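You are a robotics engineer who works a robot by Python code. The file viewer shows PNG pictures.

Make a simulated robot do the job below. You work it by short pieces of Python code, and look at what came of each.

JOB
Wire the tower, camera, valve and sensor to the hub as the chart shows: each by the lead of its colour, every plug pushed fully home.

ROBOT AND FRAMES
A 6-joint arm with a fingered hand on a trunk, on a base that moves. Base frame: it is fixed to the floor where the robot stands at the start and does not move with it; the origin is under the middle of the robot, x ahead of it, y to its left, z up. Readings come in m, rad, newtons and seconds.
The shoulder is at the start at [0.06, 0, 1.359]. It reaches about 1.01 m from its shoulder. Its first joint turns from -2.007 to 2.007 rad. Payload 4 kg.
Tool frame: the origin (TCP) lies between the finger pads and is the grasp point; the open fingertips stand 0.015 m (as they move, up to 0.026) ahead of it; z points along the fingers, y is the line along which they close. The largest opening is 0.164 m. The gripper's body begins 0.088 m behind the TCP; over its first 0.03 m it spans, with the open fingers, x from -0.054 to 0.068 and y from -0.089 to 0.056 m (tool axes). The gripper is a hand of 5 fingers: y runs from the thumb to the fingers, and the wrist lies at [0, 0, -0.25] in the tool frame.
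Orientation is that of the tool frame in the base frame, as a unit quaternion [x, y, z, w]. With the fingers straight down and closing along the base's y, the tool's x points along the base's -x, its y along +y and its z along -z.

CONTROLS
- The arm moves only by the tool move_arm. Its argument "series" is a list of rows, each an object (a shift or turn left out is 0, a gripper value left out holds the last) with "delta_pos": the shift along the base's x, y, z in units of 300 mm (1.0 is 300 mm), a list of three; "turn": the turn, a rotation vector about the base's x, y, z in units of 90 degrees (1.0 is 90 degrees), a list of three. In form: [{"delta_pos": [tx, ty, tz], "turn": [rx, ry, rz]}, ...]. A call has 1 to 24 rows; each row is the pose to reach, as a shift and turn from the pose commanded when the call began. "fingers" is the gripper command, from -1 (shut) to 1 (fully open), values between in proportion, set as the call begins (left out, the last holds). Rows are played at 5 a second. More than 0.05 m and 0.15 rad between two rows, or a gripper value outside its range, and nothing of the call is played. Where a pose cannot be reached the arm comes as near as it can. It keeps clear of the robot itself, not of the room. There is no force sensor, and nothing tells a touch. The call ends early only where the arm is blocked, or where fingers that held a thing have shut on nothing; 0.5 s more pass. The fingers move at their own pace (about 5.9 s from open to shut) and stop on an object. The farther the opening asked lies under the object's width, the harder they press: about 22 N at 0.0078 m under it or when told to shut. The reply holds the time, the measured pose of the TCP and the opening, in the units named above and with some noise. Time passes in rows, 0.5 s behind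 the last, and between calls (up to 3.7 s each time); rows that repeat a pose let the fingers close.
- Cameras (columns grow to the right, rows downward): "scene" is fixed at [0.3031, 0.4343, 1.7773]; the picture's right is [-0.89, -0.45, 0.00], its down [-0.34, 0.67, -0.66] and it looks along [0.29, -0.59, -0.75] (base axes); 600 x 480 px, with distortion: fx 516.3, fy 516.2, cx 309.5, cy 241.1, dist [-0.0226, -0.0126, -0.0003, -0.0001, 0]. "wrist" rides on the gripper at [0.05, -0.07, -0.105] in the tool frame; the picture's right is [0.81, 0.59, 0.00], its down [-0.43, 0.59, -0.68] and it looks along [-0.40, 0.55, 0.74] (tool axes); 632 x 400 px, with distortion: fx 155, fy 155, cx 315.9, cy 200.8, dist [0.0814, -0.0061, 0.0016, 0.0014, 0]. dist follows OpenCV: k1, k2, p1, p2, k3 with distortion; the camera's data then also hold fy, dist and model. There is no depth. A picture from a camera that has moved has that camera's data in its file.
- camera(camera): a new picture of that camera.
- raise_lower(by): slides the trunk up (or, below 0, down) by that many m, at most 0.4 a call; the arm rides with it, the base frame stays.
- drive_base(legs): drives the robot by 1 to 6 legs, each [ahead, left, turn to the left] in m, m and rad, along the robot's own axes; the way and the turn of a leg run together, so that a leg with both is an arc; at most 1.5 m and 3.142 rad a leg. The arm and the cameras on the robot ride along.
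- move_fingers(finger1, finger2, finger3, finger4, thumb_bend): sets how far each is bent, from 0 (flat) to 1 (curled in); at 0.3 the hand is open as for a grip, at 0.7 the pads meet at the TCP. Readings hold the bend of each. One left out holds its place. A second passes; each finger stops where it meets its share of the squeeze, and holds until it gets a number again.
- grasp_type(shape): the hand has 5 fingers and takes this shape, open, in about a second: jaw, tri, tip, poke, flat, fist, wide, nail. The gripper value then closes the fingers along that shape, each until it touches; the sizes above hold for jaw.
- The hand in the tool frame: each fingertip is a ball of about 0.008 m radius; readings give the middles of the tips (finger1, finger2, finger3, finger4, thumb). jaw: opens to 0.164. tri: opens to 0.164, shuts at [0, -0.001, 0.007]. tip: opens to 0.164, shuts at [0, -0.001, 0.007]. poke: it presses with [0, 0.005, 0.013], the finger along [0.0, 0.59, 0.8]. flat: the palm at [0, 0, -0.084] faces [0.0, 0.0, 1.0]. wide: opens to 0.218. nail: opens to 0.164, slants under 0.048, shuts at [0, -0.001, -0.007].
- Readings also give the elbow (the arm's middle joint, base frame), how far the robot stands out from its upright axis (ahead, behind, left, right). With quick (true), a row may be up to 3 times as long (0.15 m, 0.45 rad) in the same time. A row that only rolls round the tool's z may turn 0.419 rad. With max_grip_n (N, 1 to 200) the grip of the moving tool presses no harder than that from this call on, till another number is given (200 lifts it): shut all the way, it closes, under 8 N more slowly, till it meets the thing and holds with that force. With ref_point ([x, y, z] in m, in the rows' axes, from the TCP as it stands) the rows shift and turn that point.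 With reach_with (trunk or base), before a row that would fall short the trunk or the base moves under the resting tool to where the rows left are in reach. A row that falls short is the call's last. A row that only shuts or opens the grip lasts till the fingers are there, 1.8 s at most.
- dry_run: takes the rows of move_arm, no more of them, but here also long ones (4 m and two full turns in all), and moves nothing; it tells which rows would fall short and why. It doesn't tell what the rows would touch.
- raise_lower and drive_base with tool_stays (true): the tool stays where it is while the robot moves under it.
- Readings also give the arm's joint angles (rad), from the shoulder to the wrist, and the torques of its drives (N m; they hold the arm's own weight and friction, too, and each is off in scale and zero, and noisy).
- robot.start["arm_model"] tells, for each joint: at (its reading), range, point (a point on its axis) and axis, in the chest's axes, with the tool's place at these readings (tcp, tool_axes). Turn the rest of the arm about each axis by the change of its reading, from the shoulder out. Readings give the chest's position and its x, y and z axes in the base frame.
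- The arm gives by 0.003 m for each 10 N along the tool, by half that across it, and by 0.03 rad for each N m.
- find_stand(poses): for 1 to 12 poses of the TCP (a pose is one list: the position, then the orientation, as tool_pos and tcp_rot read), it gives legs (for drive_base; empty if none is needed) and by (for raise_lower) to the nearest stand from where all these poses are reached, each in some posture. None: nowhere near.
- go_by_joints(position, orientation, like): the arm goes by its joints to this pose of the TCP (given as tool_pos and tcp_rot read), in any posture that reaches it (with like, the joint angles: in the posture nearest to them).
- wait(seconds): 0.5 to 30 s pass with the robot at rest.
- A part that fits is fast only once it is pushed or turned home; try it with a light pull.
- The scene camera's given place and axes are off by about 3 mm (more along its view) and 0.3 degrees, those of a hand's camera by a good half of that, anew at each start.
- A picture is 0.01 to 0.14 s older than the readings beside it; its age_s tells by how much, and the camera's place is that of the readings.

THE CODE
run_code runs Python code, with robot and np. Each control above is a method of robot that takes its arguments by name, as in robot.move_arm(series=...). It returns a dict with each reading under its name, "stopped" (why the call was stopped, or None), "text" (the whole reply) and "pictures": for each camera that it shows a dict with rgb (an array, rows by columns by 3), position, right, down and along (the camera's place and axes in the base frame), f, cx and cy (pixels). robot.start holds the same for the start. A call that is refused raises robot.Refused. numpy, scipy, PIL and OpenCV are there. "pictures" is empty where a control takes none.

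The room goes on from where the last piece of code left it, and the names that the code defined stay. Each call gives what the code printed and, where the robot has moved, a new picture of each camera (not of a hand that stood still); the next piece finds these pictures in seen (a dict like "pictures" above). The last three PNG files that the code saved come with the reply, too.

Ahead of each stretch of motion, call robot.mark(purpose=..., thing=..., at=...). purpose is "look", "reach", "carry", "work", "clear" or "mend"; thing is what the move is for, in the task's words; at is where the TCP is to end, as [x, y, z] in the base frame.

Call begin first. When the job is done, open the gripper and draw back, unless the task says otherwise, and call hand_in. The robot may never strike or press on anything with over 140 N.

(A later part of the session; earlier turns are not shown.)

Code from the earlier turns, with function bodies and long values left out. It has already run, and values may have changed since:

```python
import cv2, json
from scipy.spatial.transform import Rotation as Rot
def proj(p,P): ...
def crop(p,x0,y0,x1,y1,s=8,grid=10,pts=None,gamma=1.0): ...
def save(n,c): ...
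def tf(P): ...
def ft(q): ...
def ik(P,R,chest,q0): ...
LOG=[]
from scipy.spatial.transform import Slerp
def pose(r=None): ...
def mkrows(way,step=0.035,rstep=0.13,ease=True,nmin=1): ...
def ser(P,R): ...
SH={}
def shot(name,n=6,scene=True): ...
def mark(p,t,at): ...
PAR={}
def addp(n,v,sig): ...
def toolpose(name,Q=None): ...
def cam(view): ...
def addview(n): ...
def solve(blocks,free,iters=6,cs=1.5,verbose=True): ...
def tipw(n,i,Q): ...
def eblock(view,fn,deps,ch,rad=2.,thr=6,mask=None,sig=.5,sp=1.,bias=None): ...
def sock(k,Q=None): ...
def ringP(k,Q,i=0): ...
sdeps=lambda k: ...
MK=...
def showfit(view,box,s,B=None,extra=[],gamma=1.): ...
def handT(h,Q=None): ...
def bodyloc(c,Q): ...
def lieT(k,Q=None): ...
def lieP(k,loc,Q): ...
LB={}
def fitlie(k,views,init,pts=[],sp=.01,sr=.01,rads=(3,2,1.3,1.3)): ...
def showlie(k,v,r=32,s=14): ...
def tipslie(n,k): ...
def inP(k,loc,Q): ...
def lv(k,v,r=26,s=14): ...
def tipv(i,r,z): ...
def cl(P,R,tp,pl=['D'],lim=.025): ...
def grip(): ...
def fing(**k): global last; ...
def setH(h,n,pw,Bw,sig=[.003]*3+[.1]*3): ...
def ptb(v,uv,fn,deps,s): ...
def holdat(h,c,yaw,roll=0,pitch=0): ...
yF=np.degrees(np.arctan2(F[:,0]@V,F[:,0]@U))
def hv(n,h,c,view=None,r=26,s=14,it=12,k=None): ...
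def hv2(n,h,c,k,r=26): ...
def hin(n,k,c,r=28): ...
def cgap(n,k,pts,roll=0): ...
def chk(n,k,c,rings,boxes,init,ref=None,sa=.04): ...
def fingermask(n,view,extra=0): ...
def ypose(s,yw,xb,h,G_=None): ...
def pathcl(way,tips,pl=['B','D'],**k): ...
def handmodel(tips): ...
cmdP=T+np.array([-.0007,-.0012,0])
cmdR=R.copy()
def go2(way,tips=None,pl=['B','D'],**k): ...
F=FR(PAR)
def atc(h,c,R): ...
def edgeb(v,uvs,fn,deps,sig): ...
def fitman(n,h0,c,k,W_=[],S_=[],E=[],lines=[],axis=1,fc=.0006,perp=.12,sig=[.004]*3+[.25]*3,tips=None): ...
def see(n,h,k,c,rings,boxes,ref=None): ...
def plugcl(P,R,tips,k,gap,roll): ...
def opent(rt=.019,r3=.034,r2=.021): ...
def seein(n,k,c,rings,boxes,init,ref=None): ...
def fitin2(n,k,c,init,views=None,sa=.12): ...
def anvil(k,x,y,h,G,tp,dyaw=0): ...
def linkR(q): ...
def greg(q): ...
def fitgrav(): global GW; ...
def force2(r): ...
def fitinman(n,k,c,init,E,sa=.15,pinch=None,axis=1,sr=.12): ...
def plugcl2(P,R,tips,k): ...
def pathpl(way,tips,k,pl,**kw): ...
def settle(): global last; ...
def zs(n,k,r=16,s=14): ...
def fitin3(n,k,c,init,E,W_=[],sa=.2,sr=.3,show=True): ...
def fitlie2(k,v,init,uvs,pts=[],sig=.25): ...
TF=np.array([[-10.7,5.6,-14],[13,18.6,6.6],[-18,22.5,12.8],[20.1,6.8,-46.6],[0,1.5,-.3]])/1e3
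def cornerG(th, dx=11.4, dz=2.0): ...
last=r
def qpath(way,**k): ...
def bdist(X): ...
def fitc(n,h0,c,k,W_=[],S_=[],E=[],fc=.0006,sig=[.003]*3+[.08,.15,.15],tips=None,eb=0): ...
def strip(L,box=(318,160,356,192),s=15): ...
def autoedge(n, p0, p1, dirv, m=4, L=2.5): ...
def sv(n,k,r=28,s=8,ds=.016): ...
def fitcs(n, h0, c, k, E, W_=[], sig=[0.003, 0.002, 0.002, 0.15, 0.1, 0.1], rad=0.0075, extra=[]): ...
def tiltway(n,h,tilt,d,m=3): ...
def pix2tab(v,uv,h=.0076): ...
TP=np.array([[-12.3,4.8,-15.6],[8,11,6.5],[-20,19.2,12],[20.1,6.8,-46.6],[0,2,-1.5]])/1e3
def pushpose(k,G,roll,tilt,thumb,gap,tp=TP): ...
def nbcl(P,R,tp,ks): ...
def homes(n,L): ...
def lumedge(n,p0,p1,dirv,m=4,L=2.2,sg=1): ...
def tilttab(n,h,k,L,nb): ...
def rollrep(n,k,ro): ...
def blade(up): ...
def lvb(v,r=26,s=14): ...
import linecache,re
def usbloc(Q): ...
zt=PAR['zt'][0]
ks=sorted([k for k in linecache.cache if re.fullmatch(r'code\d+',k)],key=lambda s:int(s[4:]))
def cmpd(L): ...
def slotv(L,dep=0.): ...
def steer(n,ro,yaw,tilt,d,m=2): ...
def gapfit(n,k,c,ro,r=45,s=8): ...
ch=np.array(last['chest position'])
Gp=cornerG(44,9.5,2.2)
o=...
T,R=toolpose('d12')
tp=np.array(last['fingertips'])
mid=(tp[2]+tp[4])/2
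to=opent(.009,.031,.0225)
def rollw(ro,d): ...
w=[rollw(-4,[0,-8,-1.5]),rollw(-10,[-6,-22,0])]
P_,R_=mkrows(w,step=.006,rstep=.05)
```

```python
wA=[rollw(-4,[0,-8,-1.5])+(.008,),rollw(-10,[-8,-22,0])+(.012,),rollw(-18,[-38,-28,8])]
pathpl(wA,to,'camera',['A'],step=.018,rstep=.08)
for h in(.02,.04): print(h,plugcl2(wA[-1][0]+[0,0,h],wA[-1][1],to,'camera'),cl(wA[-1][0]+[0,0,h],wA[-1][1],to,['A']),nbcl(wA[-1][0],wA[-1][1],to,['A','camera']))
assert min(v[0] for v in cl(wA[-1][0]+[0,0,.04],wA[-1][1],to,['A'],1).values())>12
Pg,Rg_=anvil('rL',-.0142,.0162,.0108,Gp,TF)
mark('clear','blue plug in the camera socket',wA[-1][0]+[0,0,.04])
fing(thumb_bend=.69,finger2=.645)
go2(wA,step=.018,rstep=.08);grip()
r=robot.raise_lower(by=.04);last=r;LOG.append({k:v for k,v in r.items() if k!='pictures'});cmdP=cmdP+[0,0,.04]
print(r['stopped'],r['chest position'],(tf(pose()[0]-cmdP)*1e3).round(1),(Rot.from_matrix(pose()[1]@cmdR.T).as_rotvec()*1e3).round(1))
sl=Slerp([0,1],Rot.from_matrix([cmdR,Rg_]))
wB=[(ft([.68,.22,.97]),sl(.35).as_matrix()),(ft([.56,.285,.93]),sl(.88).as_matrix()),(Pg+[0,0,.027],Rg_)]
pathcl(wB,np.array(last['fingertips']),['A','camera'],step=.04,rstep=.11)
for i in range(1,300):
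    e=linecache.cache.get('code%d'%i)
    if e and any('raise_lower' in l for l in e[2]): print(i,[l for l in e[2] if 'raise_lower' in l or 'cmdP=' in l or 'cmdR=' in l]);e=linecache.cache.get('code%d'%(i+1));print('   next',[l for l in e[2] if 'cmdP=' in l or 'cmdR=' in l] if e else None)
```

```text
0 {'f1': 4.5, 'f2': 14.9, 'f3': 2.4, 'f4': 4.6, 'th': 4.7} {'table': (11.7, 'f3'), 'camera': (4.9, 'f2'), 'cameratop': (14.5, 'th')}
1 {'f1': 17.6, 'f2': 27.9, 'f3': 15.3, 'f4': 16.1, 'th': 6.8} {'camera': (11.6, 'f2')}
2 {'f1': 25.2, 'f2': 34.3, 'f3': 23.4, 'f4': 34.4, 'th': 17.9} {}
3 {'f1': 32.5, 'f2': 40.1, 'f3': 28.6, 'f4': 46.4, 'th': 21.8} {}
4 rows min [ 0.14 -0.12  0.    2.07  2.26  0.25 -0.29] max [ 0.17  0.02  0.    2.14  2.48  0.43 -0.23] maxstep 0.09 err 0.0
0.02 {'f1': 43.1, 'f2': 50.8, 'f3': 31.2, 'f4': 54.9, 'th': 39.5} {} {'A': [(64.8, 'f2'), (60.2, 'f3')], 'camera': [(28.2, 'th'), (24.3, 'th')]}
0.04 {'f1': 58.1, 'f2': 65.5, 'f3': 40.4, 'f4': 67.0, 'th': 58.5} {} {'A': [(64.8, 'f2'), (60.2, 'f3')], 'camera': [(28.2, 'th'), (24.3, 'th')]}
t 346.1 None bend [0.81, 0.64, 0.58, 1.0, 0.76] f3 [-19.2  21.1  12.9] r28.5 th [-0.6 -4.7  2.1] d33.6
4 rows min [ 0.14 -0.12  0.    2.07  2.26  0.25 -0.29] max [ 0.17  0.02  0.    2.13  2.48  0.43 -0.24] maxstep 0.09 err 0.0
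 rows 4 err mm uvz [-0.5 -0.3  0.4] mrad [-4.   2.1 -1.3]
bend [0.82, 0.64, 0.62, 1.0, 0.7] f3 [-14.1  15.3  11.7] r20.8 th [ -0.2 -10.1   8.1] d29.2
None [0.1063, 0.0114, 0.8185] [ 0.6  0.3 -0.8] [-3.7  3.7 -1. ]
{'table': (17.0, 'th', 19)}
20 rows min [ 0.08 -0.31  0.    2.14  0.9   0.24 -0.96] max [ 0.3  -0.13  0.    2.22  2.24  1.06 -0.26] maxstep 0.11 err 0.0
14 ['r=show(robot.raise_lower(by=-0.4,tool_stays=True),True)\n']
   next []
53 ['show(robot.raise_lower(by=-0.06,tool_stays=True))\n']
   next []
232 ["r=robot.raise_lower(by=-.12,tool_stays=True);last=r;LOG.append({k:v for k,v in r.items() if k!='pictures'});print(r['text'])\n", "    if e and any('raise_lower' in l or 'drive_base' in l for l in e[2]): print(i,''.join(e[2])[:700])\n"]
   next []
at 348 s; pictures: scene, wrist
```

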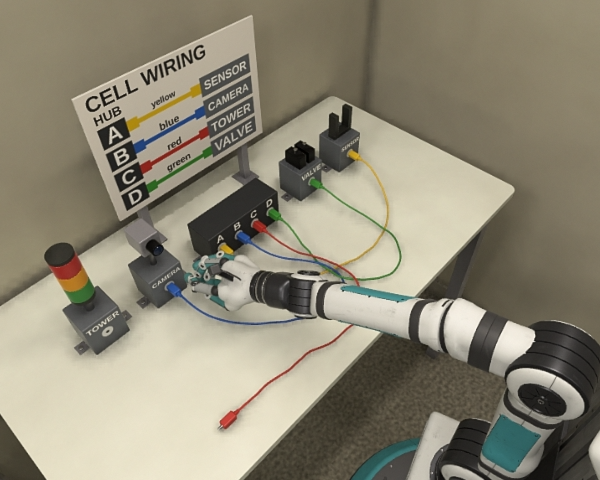

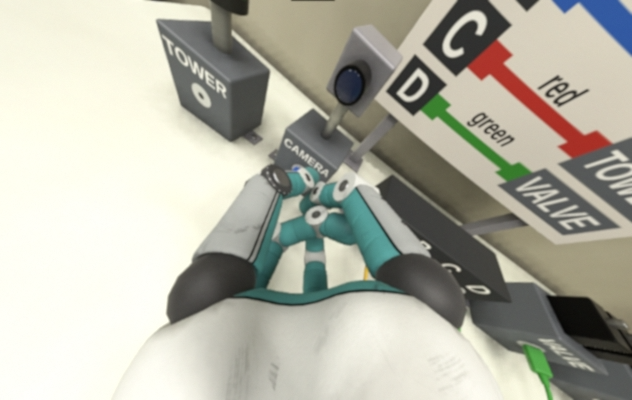

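```python
wB=[(ft([.69,.225,.968]),sl(.35).as_matrix()),(ft([.575,.295,.925]),sl(.88).as_matrix()),(Pg+[0,0,.027],Rg_)]
mark('reach','red plug for the tower',Pg)
go2(wB,np.array(last['fingertips']),['A','camera'],step=.04,rstep=.11)
shot('e0');addview('e0')
fing(thumb_bend=.785,finger3=.575,finger2=.635)
shot('e1');addview('e1');LB['rL']=[];tipslie('e1','rL')
save('/tmp/a.png',np.vstack([lv('rL','e0'),lv('rL','e1')]))
homes('e1_s',[('camera','b',0),('A','y',5),('B','b',0),('C','r',31),('D','g',20)])
```

```text
{'table': (17.0, 'th', 19)}
20 rows min [ 0.08 -0.31  0.    2.11  0.9   0.24 -0.96] max [ 0.28 -0.13  0.    2.22  2.24  1.04 -0.26] maxstep 0.1 err 0.0
20 rows min [ 0.08 -0.31  0.    2.11  0.9   0.24 -0.96] max [ 0.28 -0.13  0.    2.22  2.24  1.04 -0.26] maxstep 0.1 err 0.0
 rows 20 err mm uvz [20.9 -1.7  8.9] mrad [ 46.3   8.1 -50.6]
SHORT time: 353.2
tool_pos: [0.5961, 0.1418, 0.9063]
tcp_rot: [0.497, 0.761, 0.417, -0.024]
gripper_width: 0.0098
shape: fingers
bend: [0.82, 0.64, 0.62, 1.0, 0.7]
fingertips: [[-0.0104, 0.0025, -0.0126], [0.0119, 0.0158, 0.007], [-0.0141, 0.0153, 0.0117], [0.0205, 0.0066, -0.0469], [-0.0002, -0.0101, 0.0081]]
joint angles: [0.094, -0.272, 0.0, 2.189, 0.939, 1.028, -0.939]
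joint torques: [0.89, -6.28, 0.37, -10.63, 0.96, 0.14, -0.03]
elbow: [0.1087, 0.0145, 1.1687]
out of reach, approached as far as the arm can: row 19 (row 19: the arm would meet the robot's body; short by 0.004 m and 0.017 rad)
joints allow a turn about the tool's z of: [3.84, -2.094]
trunk travel left (down, up): [-0.347, 0.643]
robot x, y, heading: [0.1021, 0.0085, 0.002]
stands out: [0.531, 0.31, 0.308, 0.308]
chest position: [0.1061, 0.0115, 0.8185]
chest axes: [[1.0, -0.0017, -0.0004], [0.0017, 1.0, -0.0008], [0.0004, 0.0008, 1.0]]
t 354.5 None bend [0.83, 0.63, 0.55, 1.0, 0.79] f3 [-20.4  30.    7.8] r36.3 th [0.4 2.6 0.4] d35.2
tips in plug f1,f2,f3,th [[-30.3, -12.1, 44.9], [3.3, -7.6, 50.7], [-10.5, -40.1, 42.1], [-14.5, -5.2, 39.6]]
at 354 s; pictures: scene, wrist, a.png, b.png
```

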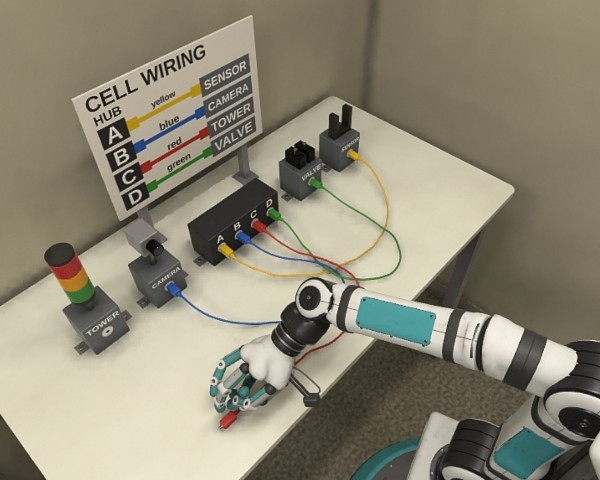

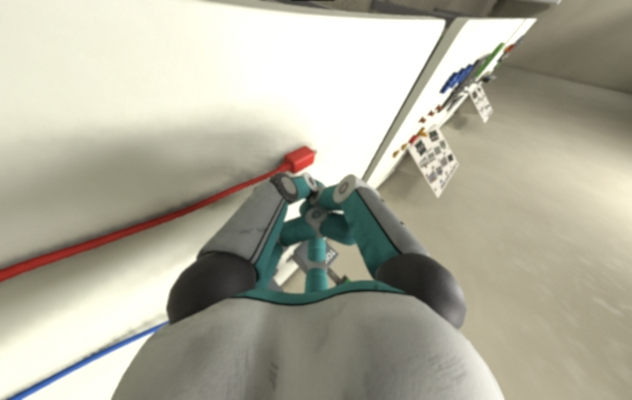

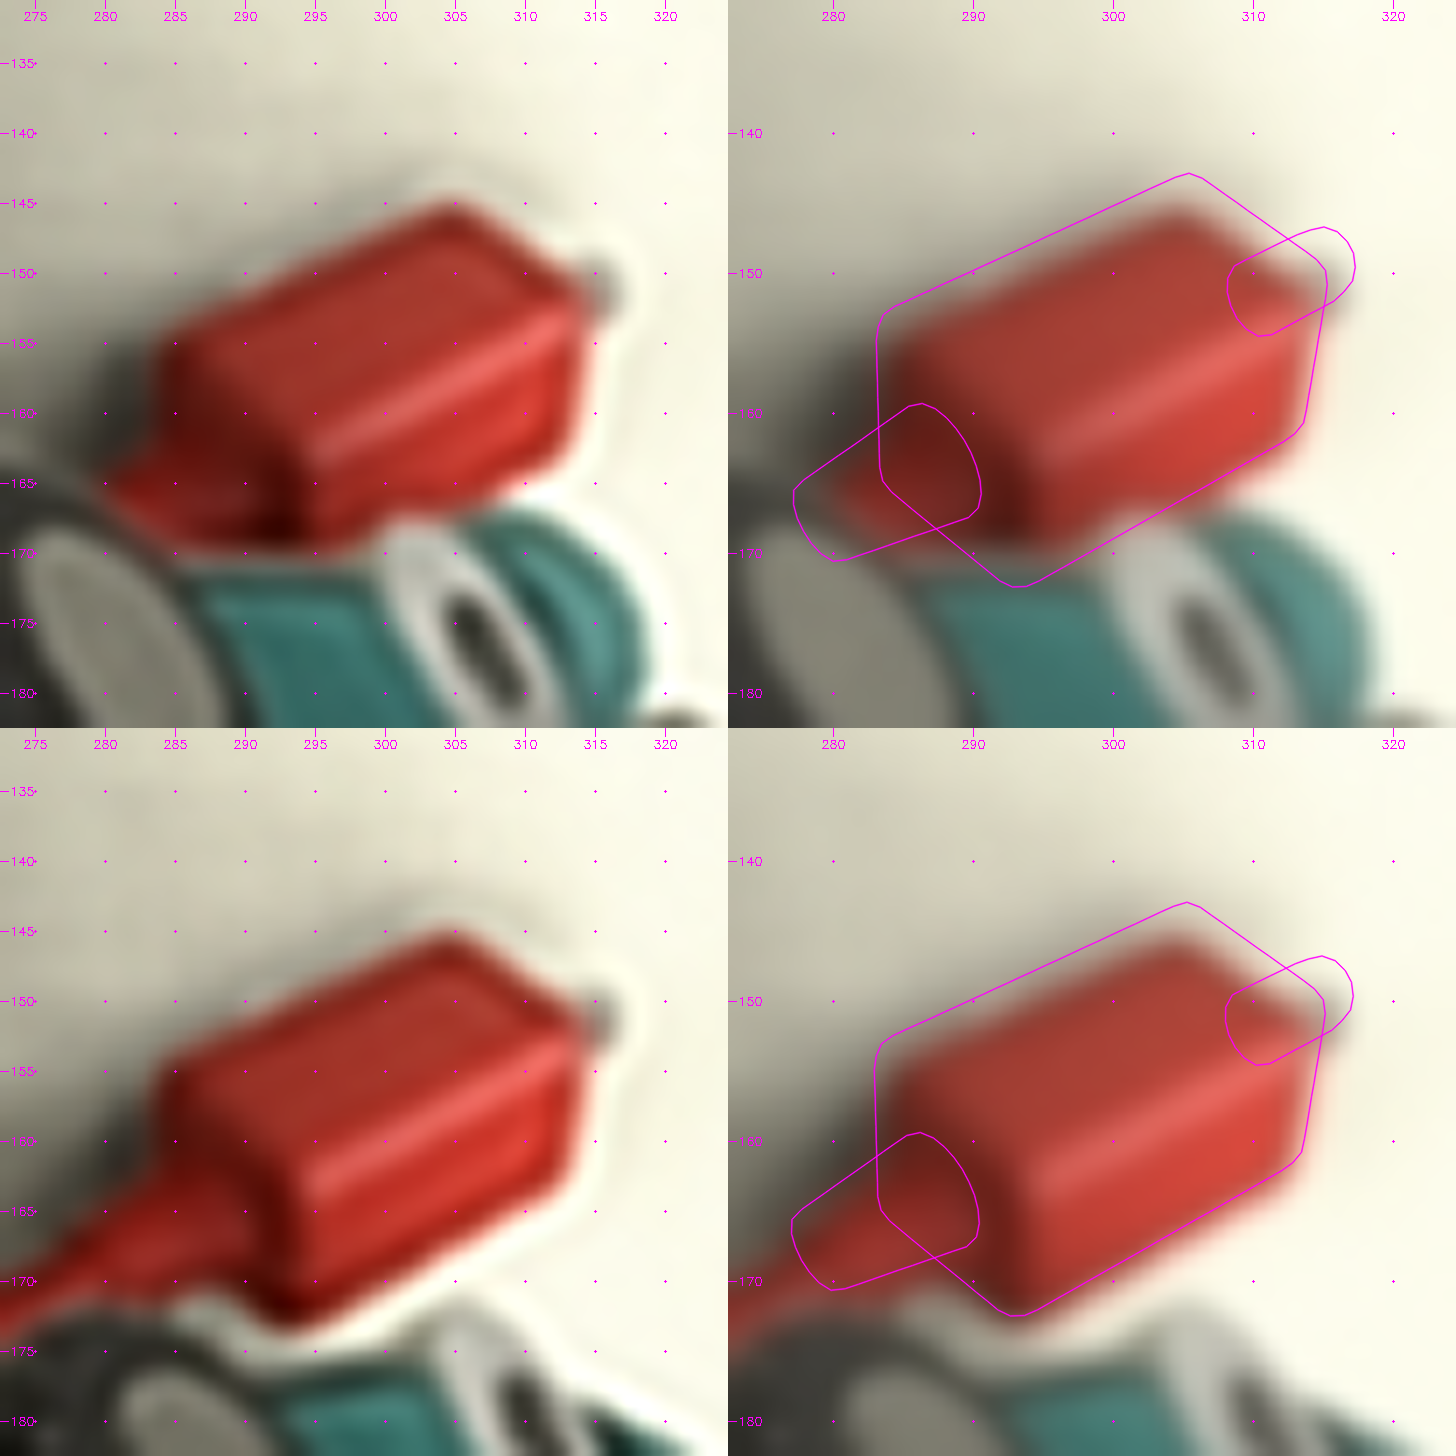

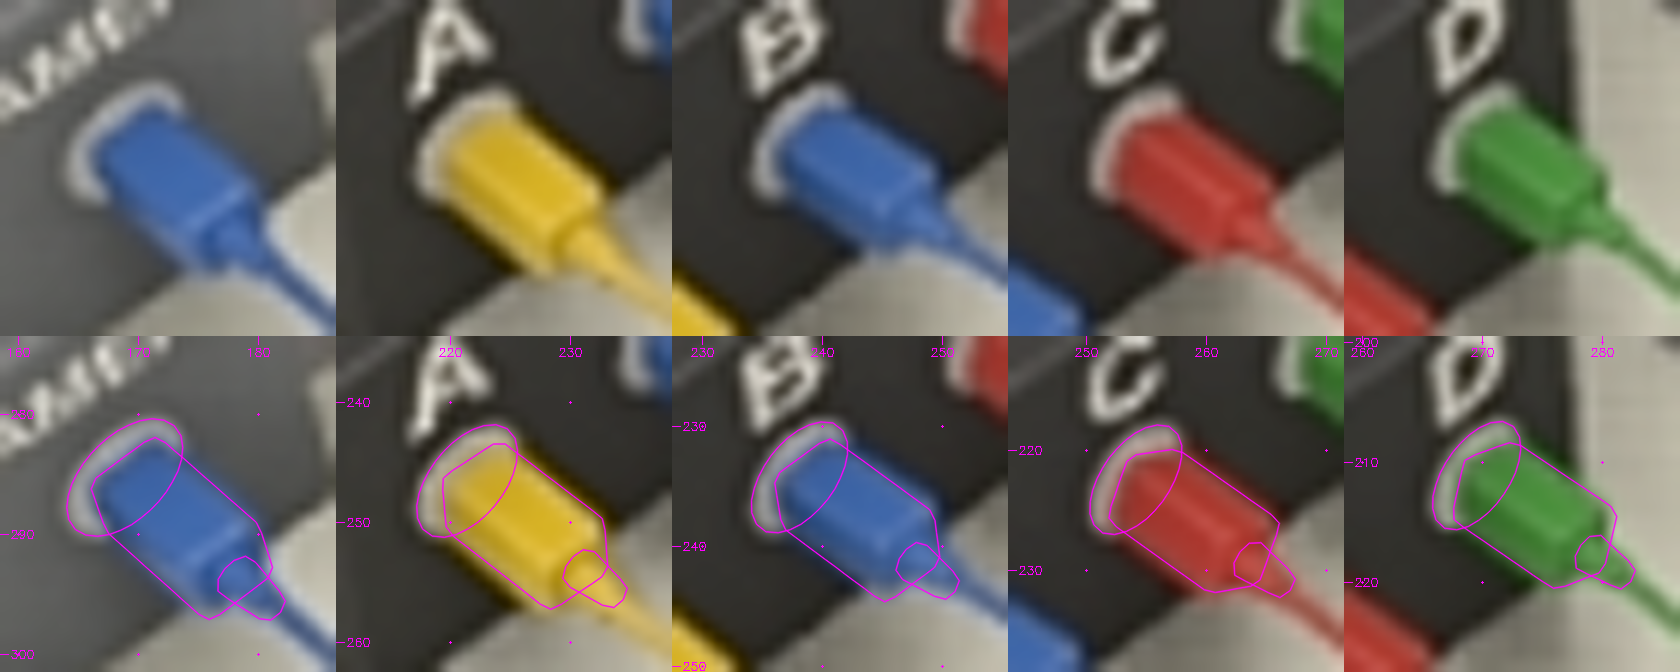

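```python
r=robot.drive_base(legs=[[-.028,.007,0]]);last=r;LOG.append({k:v for k,v in r.items() if k!='pictures'});print(r['text'])
cmdP,cmdR=pose();cmdP=cmdP.copy()
shot('e2');addview('e2');tipslie('e2','rL')
save('/tmp/a.png',lv('rL','e2'))
print((Rot.from_matrix(Rg_@cmdR.T).as_rotvec()*1e3).round(1))
```

```text
time: 355.7
tool_pos: [0.5658, 0.1495, 0.9065]
tcp_rot: [0.497, 0.761, 0.417, -0.024]
gripper_width: 0.0029
shape: fingers
bend: [0.83, 0.63, 0.57, 1.0, 0.78]
fingertips: [[-0.0124, 0.006, -0.0135], [0.0137, 0.0177, 0.0067], [-0.0213, 0.0276, 0.0067], [0.0205, 0.0066, -0.0469], [0.0002, 0.0026, -0.0008]]
joint angles: [0.093, -0.272, 0.0, 2.189, 0.939, 1.028, -0.937]
joint torques: [0.95, -6.2, 0.43, -10.24, 0.83, 0.11, 0.01]
elbow: [0.0784, 0.0247, 1.1694]
trunk travel left (down, up): [-0.348, 0.642]
robot x, y, heading: [0.075, 0.0156, 0.001]
stands out: [0.545, 0.327, 0.308, 0.308]
chest position: [0.0768, 0.0177, 0.8202]
chest axes: [[1.0, -0.0018, -0.0003], [0.0018, 1.0, -0.0009], [0.0003, 0.0009, 1.0]]
tips in plug f1,f2,f3,th [[-32.1, 17.0, 45.1], [1.8, 23.5, 50.8], [-14.1, -7.7, 41.1], [-17.0, 26.0, 40.4]]
[-46.3  -8.1  50.6]
at 356 s; pictures: scene, wrist, a.png
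```

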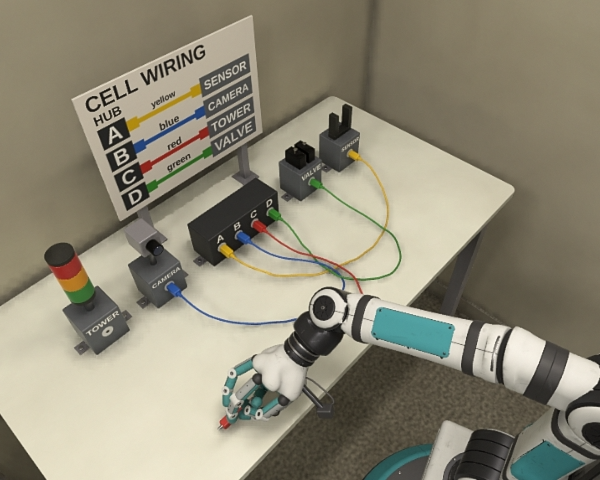

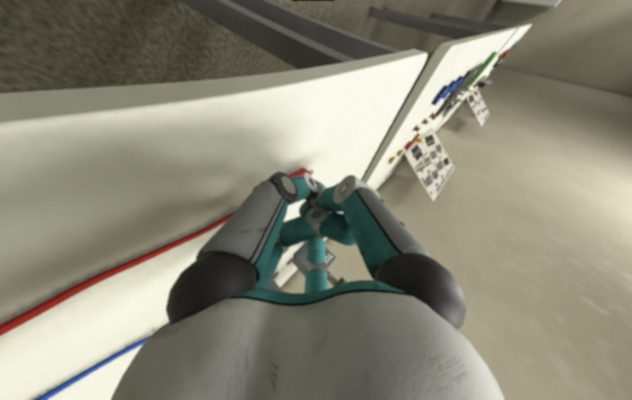

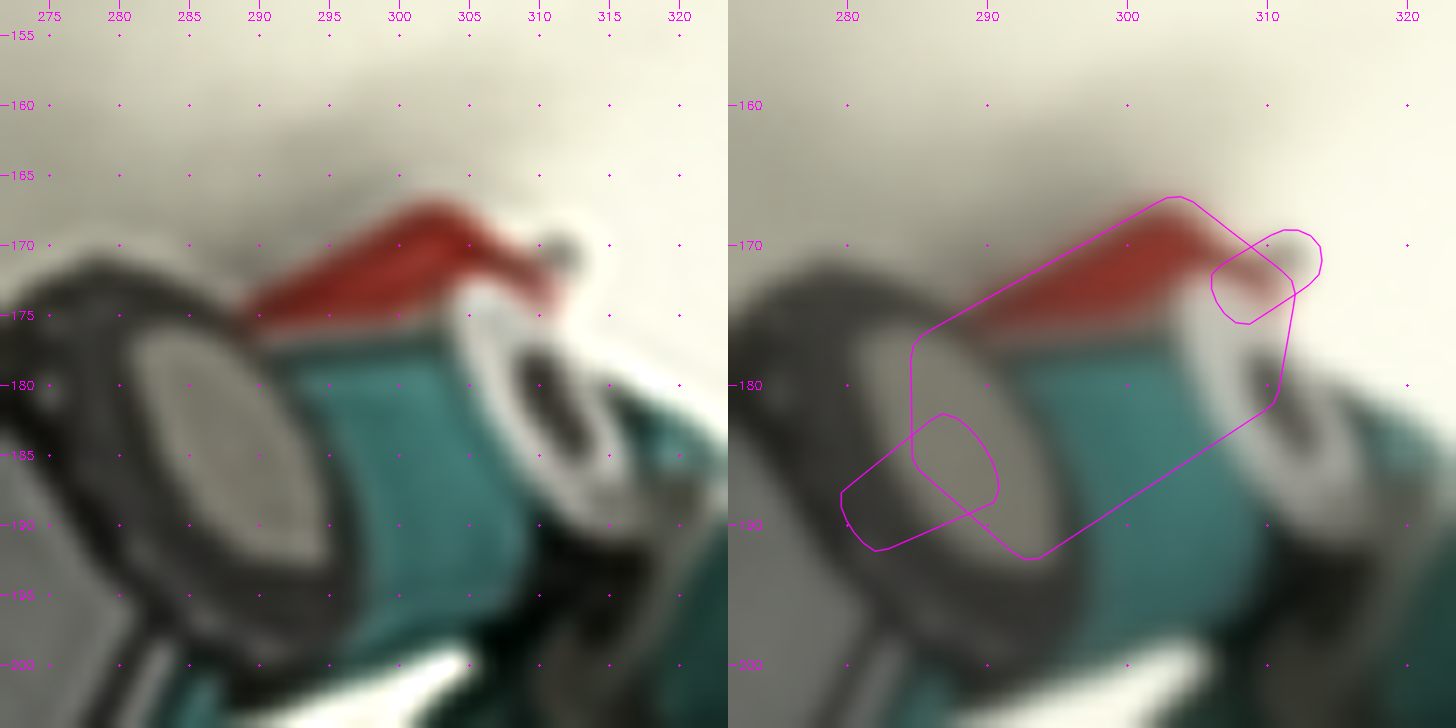

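```python
Er=lumedge('e2',(292,173),(300,168.2),(-.51,-.86),5,1.8)+lumedge('e2',(305.3,168),(307.5,169.7),(.62,-.78),2,1.5)
def fitr(v,Er,pts,yaw=89.3,sy=.01,k='rL'):
    key='L'+k;L=PAR[key].copy();L[2]=np.radians(yaw);addp(key,L,[.02,.02,sy,.005,.005])
    B0=[edgeb(v,Er,lambda Q:lieP(k,bodyloc('r',Q),Q),[key],.35)]+[ptb(v,uv,lambda Q,x=x:lieP(k,np.array(x)/1e3,Q),[key],s) for uv,x,s in pts]
    solve(B0,[key],10,cs=3.,verbose=False);d=PAR[key];print((d[:2]*1e3).round(1),np.degrees(d[2:]).round(1),[b[0](PAR).round(1).tolist() for b in B0]);tipslie(v,k)
fitr('e2',Er,[((311.3,171),(22.25,0,0),.5)])
Pg,Rg_=anvil('rL',-.0142,.0162,.0108,Gp,TF);print(TF[4]*1e3)
way=[(Pg+[0,0,.024],Rg_),(Pg+[0,0,.016],Rg_)]
print(robot.dry_run(series=ser(np.array([Pg+[0,0,.024],Pg]),Rot.from_matrix([Rg_,Rg_])))['text'])
go2(way,step=.01,rstep=.05);grip()
shot('e3');addview('e3');tipslie('e3','rL');save('/tmp/a.png',lv('rL','e3'))
```

```text
[529.9 316.2] [89.4  0.  -0. ] [[0.3, -0.1, -0.0, -0.2, -0.1, -0.5, -0.0], [-0.4, 0.8]]
tips in plug f1,f2,f3,th [[-30.9, 17.0, 45.1], [3.1, 23.4, 50.8], [-12.9, -7.8, 41.1], [-15.7, 25.9, 40.4]]
[ 0.   1.5 -0.3]
every row is in reach
fingertips at the last pose, as now bent (base frame): [[0.582, 0.132, 0.878], [0.585, 0.167, 0.882], [0.611, 0.144, 0.874], [0.554, 0.135, 0.915], [0.577, 0.149, 0.872]]
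3 rows min [ 0.09 -0.27  0.    2.15  0.91  1.02 -1.01] max [ 0.1  -0.21  0.    2.19  0.94  1.03 -0.94] maxstep 0.04 err 0.0
 rows 3 err mm uvz [1.  0.6 1. ] mrad [-0.2 -3.7  1.7]
bend [0.83, 0.63, 0.57, 1.0, 0.77] f3 [-21.3  27.6   6.7] r34.9 th [ 0.2  2.6 -0.8] d33.8
tips in plug f1,f2,f3,th [[-28.2, 5.7, 28.2], [5.9, 13.5, 31.0], [-8.7, -18.8, 22.6], [-13.4, 14.7, 21.3]]
at 357 s; pictures: scene, wrist, a.png
```

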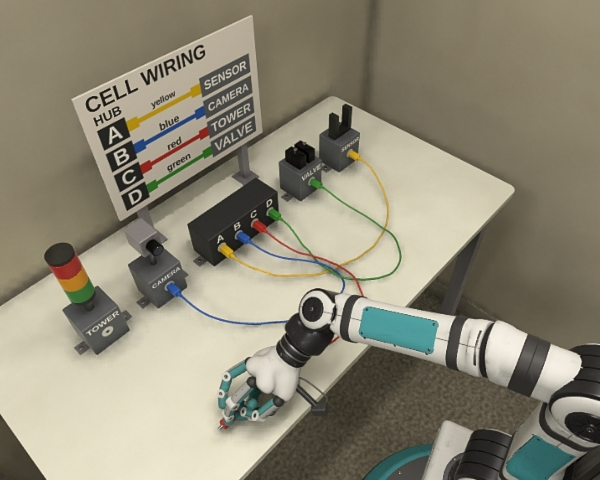

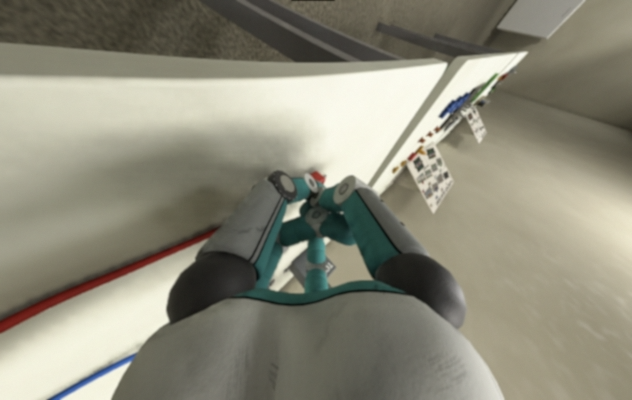

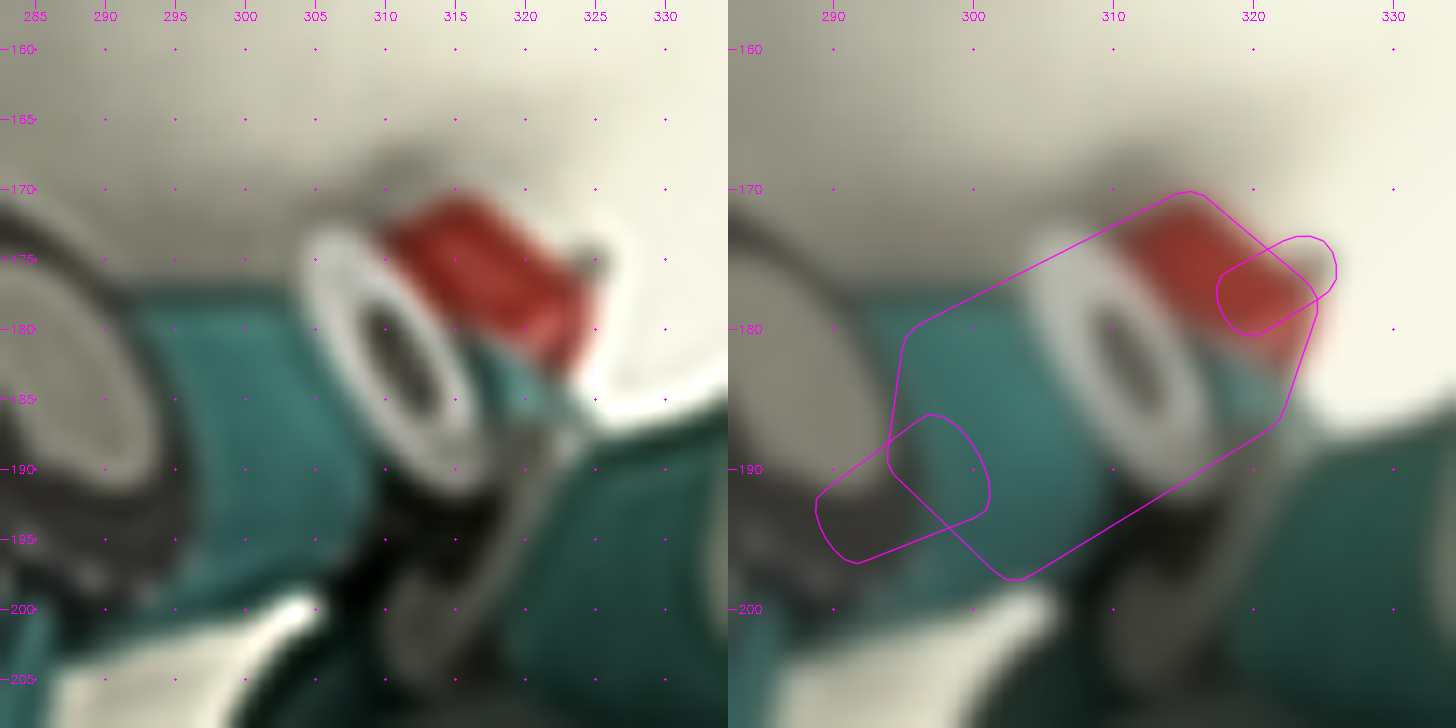

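```python
p,B=lieT('rL');d=np.array([-.0004,.0012,-.0174])
go2([(cmdP+B@(d*[1,1,.35]),cmdR),(cmdP+B@d,cmdR)],step=.007);grip()
shot('e4');addview('e4');tipslie('e4','rL');print(force2(last),force2(SH['e3']['r']));im0=lv('rL','e4')
t=np.array([(tipw('e4',i,PAR)-p)@B*1e3 for i in(0,1,2,4)])
if t[3,2]<5.5 and t[3,1]>13.5:
    fing(finger3=.69);shot('e5');addview('e5');tipslie('e5','rL');print(force2(last));save('/tmp/a.png',np.vstack([im0,lv('rL','e5')]))
else: save('/tmp/a.png',im0)
```

```text
3 rows min [ 0.09 -0.21  0.    2.17  0.92  0.99 -1.06] max [ 0.09 -0.19  0.    2.2   0.94  1.02 -1.01] maxstep 0.02 err 0.0
 rows 3 err mm uvz [ 0.7  0.8 -0.5] mrad [-1.8 -2.   0.2]
bend [0.84, 0.63, 0.57, 1.0, 0.75] f3 [-21.3  27.6   6.7] r34.9 th [ 0.   1.8 -2.1] d34.6
tips in plug f1,f2,f3,th [[-28.4, 7.2, 9.3], [5.7, 15.0, 12.1], [-8.9, -17.3, 3.7], [-14.9, 16.8, 2.7]]
[ 0.7  1.  -3.1] [ 0.8  1.8 -1.3]
t 359.2 None bend [0.84, 0.63, 0.58, 1.0, 0.76] f3 [-16.8  24.1  11.5] r29.4 th [ 0.2  2.5 -2.5] d30.8
tips in plug f1,f2,f3,th [[-28.7, 6.9, 9.7], [4.8, 13.7, 13.6], [-4.9, -12.7, 0.6], [-15.1, 16.2, 3.9]]
[-0.8  0.  -2.1]
at 359 s; pictures: scene, wrist, a.png
```

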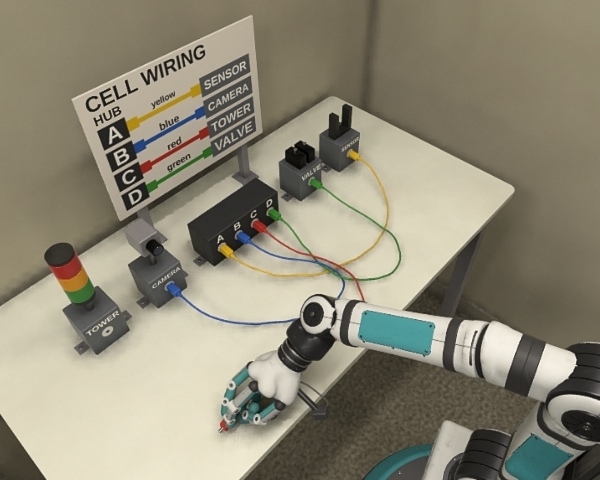

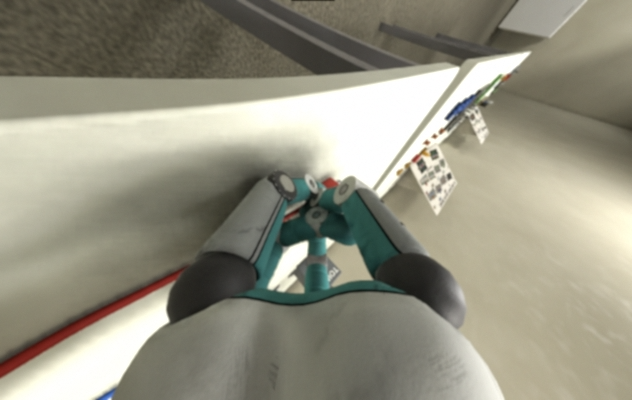

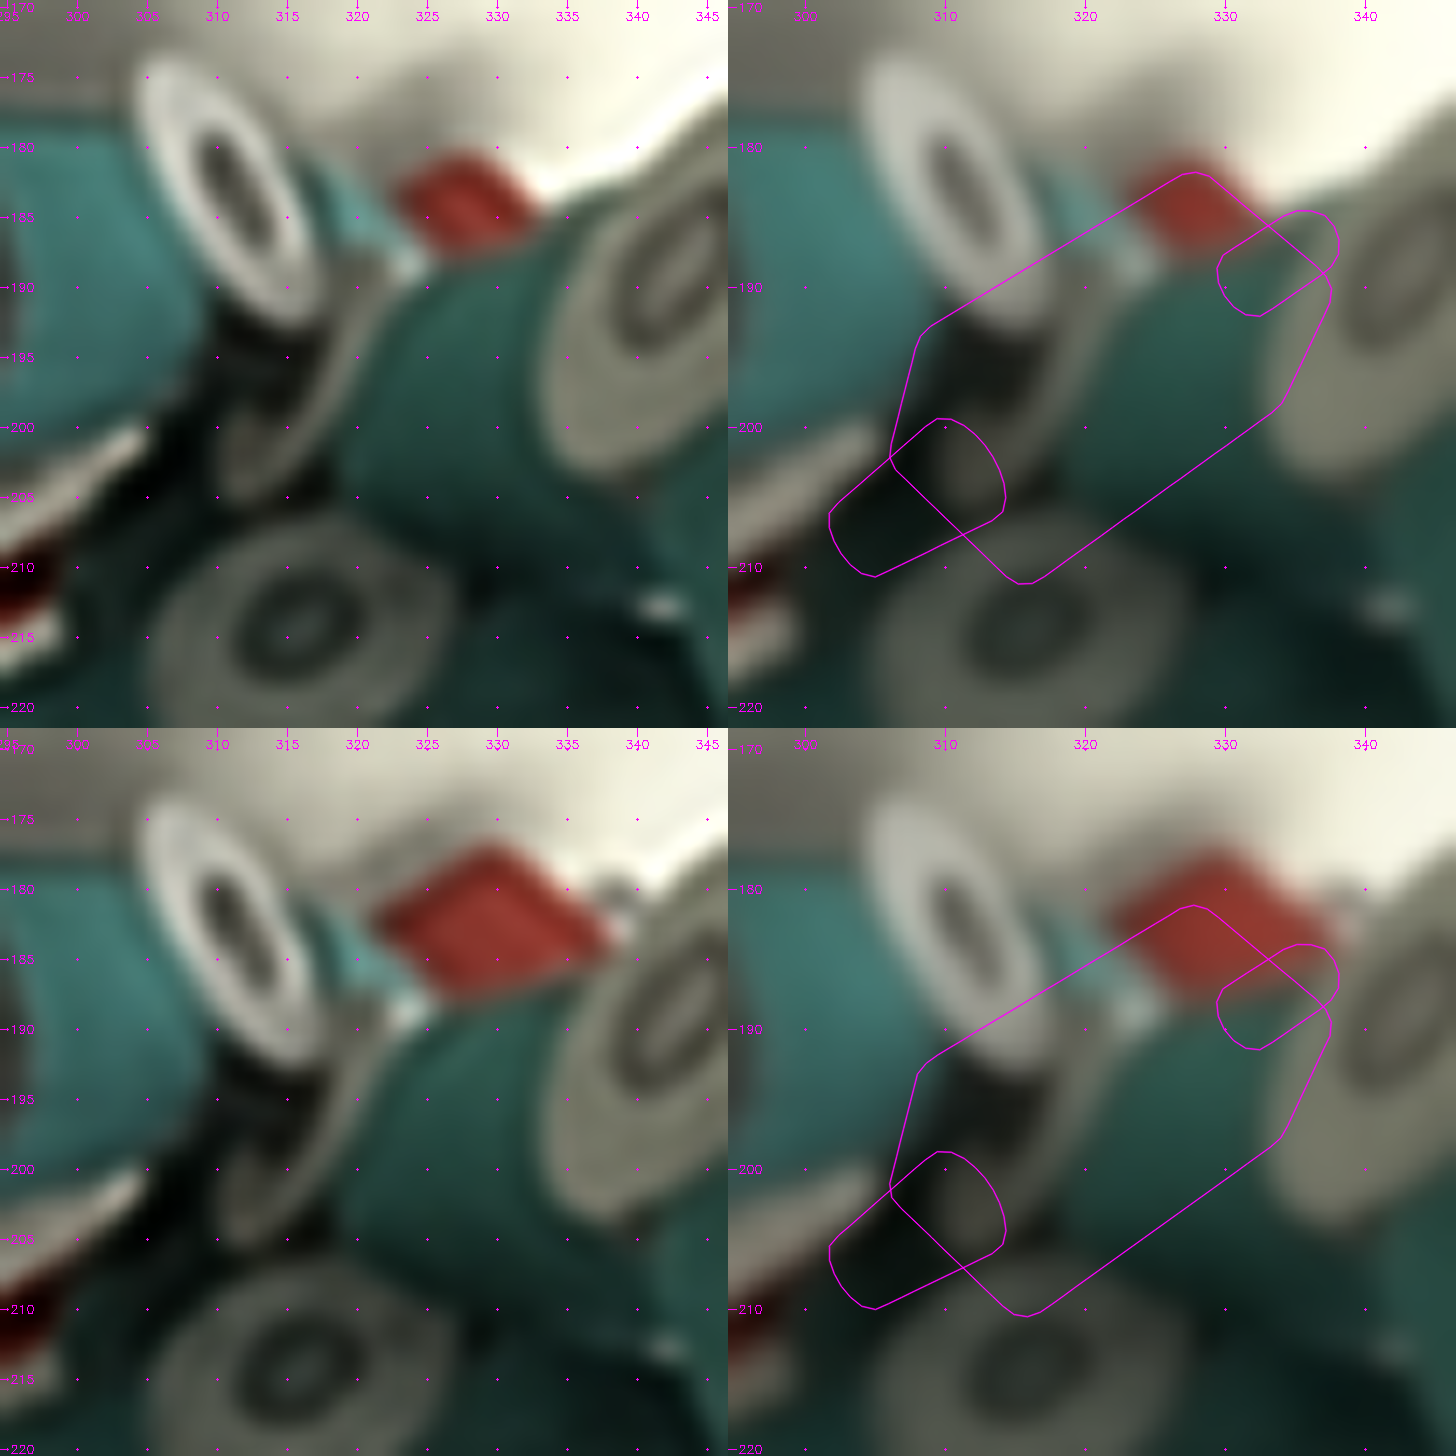

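```python
Er=lumedge('e5',(323,180.2),(327.5,177.3),(-.54,-.84),4,1.8)+lumedge('e5',(331.5,177.5),(334.3,179.8),(.63,-.77),3,1.5)
fitr('e5',Er,[((338.6,181),(22.25,0,0),.6)],yaw=96,sy=.03)
setH('He','e5',*lieT('rL'));fitc('e5','He','r',None,W_=[((338.6,181),(22.25,0,0),.6)],E=[('','body',Er,.35)],sig=[.0008]*3+[.02,.02,.06])
ro=15
mark('carry','red plug to the tower socket',holdat('He5',sock('tower')+F@[-.031,0,0],yF,ro)[0])
go2([(cmdP+F@[.005,0,.016],cmdR)],step=.008);grip()
shot('e6');addview('e6')
save('/tmp/a.png',np.vstack([hv('e6','He5','r',r=20,s=14),hv('e6','He5','r','e6_s',r=14,s=20)]))
tp=np.array(last['fingertips'])
def tway(h,ro): return [holdat(h,ft([.57,.33,zt+.06]),80,3),holdat(h,ft([.66,.355,zt+.085]),42,8),holdat(h,ft([.735,.365,zt+.072]),8,ro-2),
     holdat(h,sock('tower')+F@[-.052,0,.007],yF,ro),holdat(h,sock('tower')+F@[-.033,0,0],yF,ro)+(.009,)]
pathcl(tway('He5',ro),tp,['camera'],step=.028,rstep=.1)
ch=np.array(last['chest position'])
for ro_ in(0,10,15,25):
    q=[-.38,.4,0,1.4,-.7,.86,1.95];o=[]
    for tl,tx,gp in((0,-15,9),(8,-10,9),(15,-4,1)):
        Pp,Rp=pushpose('tower',handT('He5')[1],ro_,tl,(tx,14.8,5),gp);q,e=ik(Pp,Rp,ch,q);o+=[q.round(2)[[0,1,3,4,5,6]].tolist()]
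    print(ro_,o,cl(Pp,Rp,TP,['camera']))
save('/tmp/b.png',crop(SH['d12_s'],60,180,460,460,4,20))
```

```text
[525.4 317.3] [96.5  0.  -0. ] [[-0.0, 0.0, 0.2, -0.2, -0.2, 0.0, -0.1], [-0.5, 0.5]]
tips in plug f1,f2,f3,th [[-29.3, 6.1, 9.7], [4.9, 8.6, 13.6], [-8.0, -16.3, 0.6], [-14.6, 13.6, 3.9]]
He5 [  1.2 -15.2   3.9] [27.1  0.1 -5.9] sd [0.4 0.3 0.5] [1.1 1.1 1.7] 
 res [[-0.4, -0.1], [0.3, 0.2, 0.2, -0.3, -0.1, 0.1, -0.0], [0.4, -0.5]]
 tips in plug f1,f2,f3,th [[-29.4, 7.8, 9.5], [4.7, 9.1, 13.7], [-8.9, -15.4, 0.6], [-14.5, 14.8, 3.8]] world ypr [99.   0.6  0. ]
3 rows min [ 0.09 -0.2   0.    2.16  0.92  0.99 -1.05] max [ 0.09 -0.2   0.    2.2   0.94  1.02 -1.02] maxstep 0.01 err 0.0
 rows 3 err mm uvz [ 2.2 -0.1 -1. ] mrad [ 0.7 -0.6 -0.6]
bend [0.83, 0.63, 0.58, 1.0, 0.77] f3 [-19.   20.4  12.6] r27.9 th [ 0.3  1.6 -0.9] d30.1
{'tower': (18.0, 'f2', 19)}
20 rows min [-0.38 -0.23  0.    1.31 -0.67  0.55 -1.02] max [0.09 0.44 0.   2.16 0.92 1.02 2.01] maxstep 0.25 err 0.0
0 [[-0.4, 0.55, 1.17, -0.81, 1.08, 1.92], [-0.42, 0.52, 1.29, -1.0, 1.0, 2.12], [-0.42, 0.53, 1.33, -1.17, 0.95, 2.29]] {'tower': (0.5, 'f2'), 'towertop': (15.4, 'f2')}
10 [[-0.36, 0.49, 1.24, -0.71, 0.96, 1.96], [-0.38, 0.46, 1.34, -0.91, 0.88, 2.18], [-0.39, 0.48, 1.38, -1.11, 0.84, 2.38]] {'tower': (0.5, 'f2'), 'towertop': (14.9, 'f2')}
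15 [[-0.34, 0.46, 1.28, -0.65, 0.9, 1.98], [-0.36, 0.44, 1.37, -0.87, 0.82, 2.21], [-0.37, 0.46, 1.4, -1.08, 0.79, 2.43]] {'tower': (0.5, 'f2'), 'towertop': (14.7, 'f2')}
25 [[-0.29, 0.4, 1.36, -0.52, 0.76, 1.98], [-0.32, 0.38, 1.44, -0.78, 0.69, 2.26], [-0.34, 0.41, 1.46, -1.02, 0.67, 2.52]] {'tower': (0.5, 'f2'), 'towertop': (14.8, 'f2')}
at 360 s; pictures: scene, wrist, a.png, b.png
```

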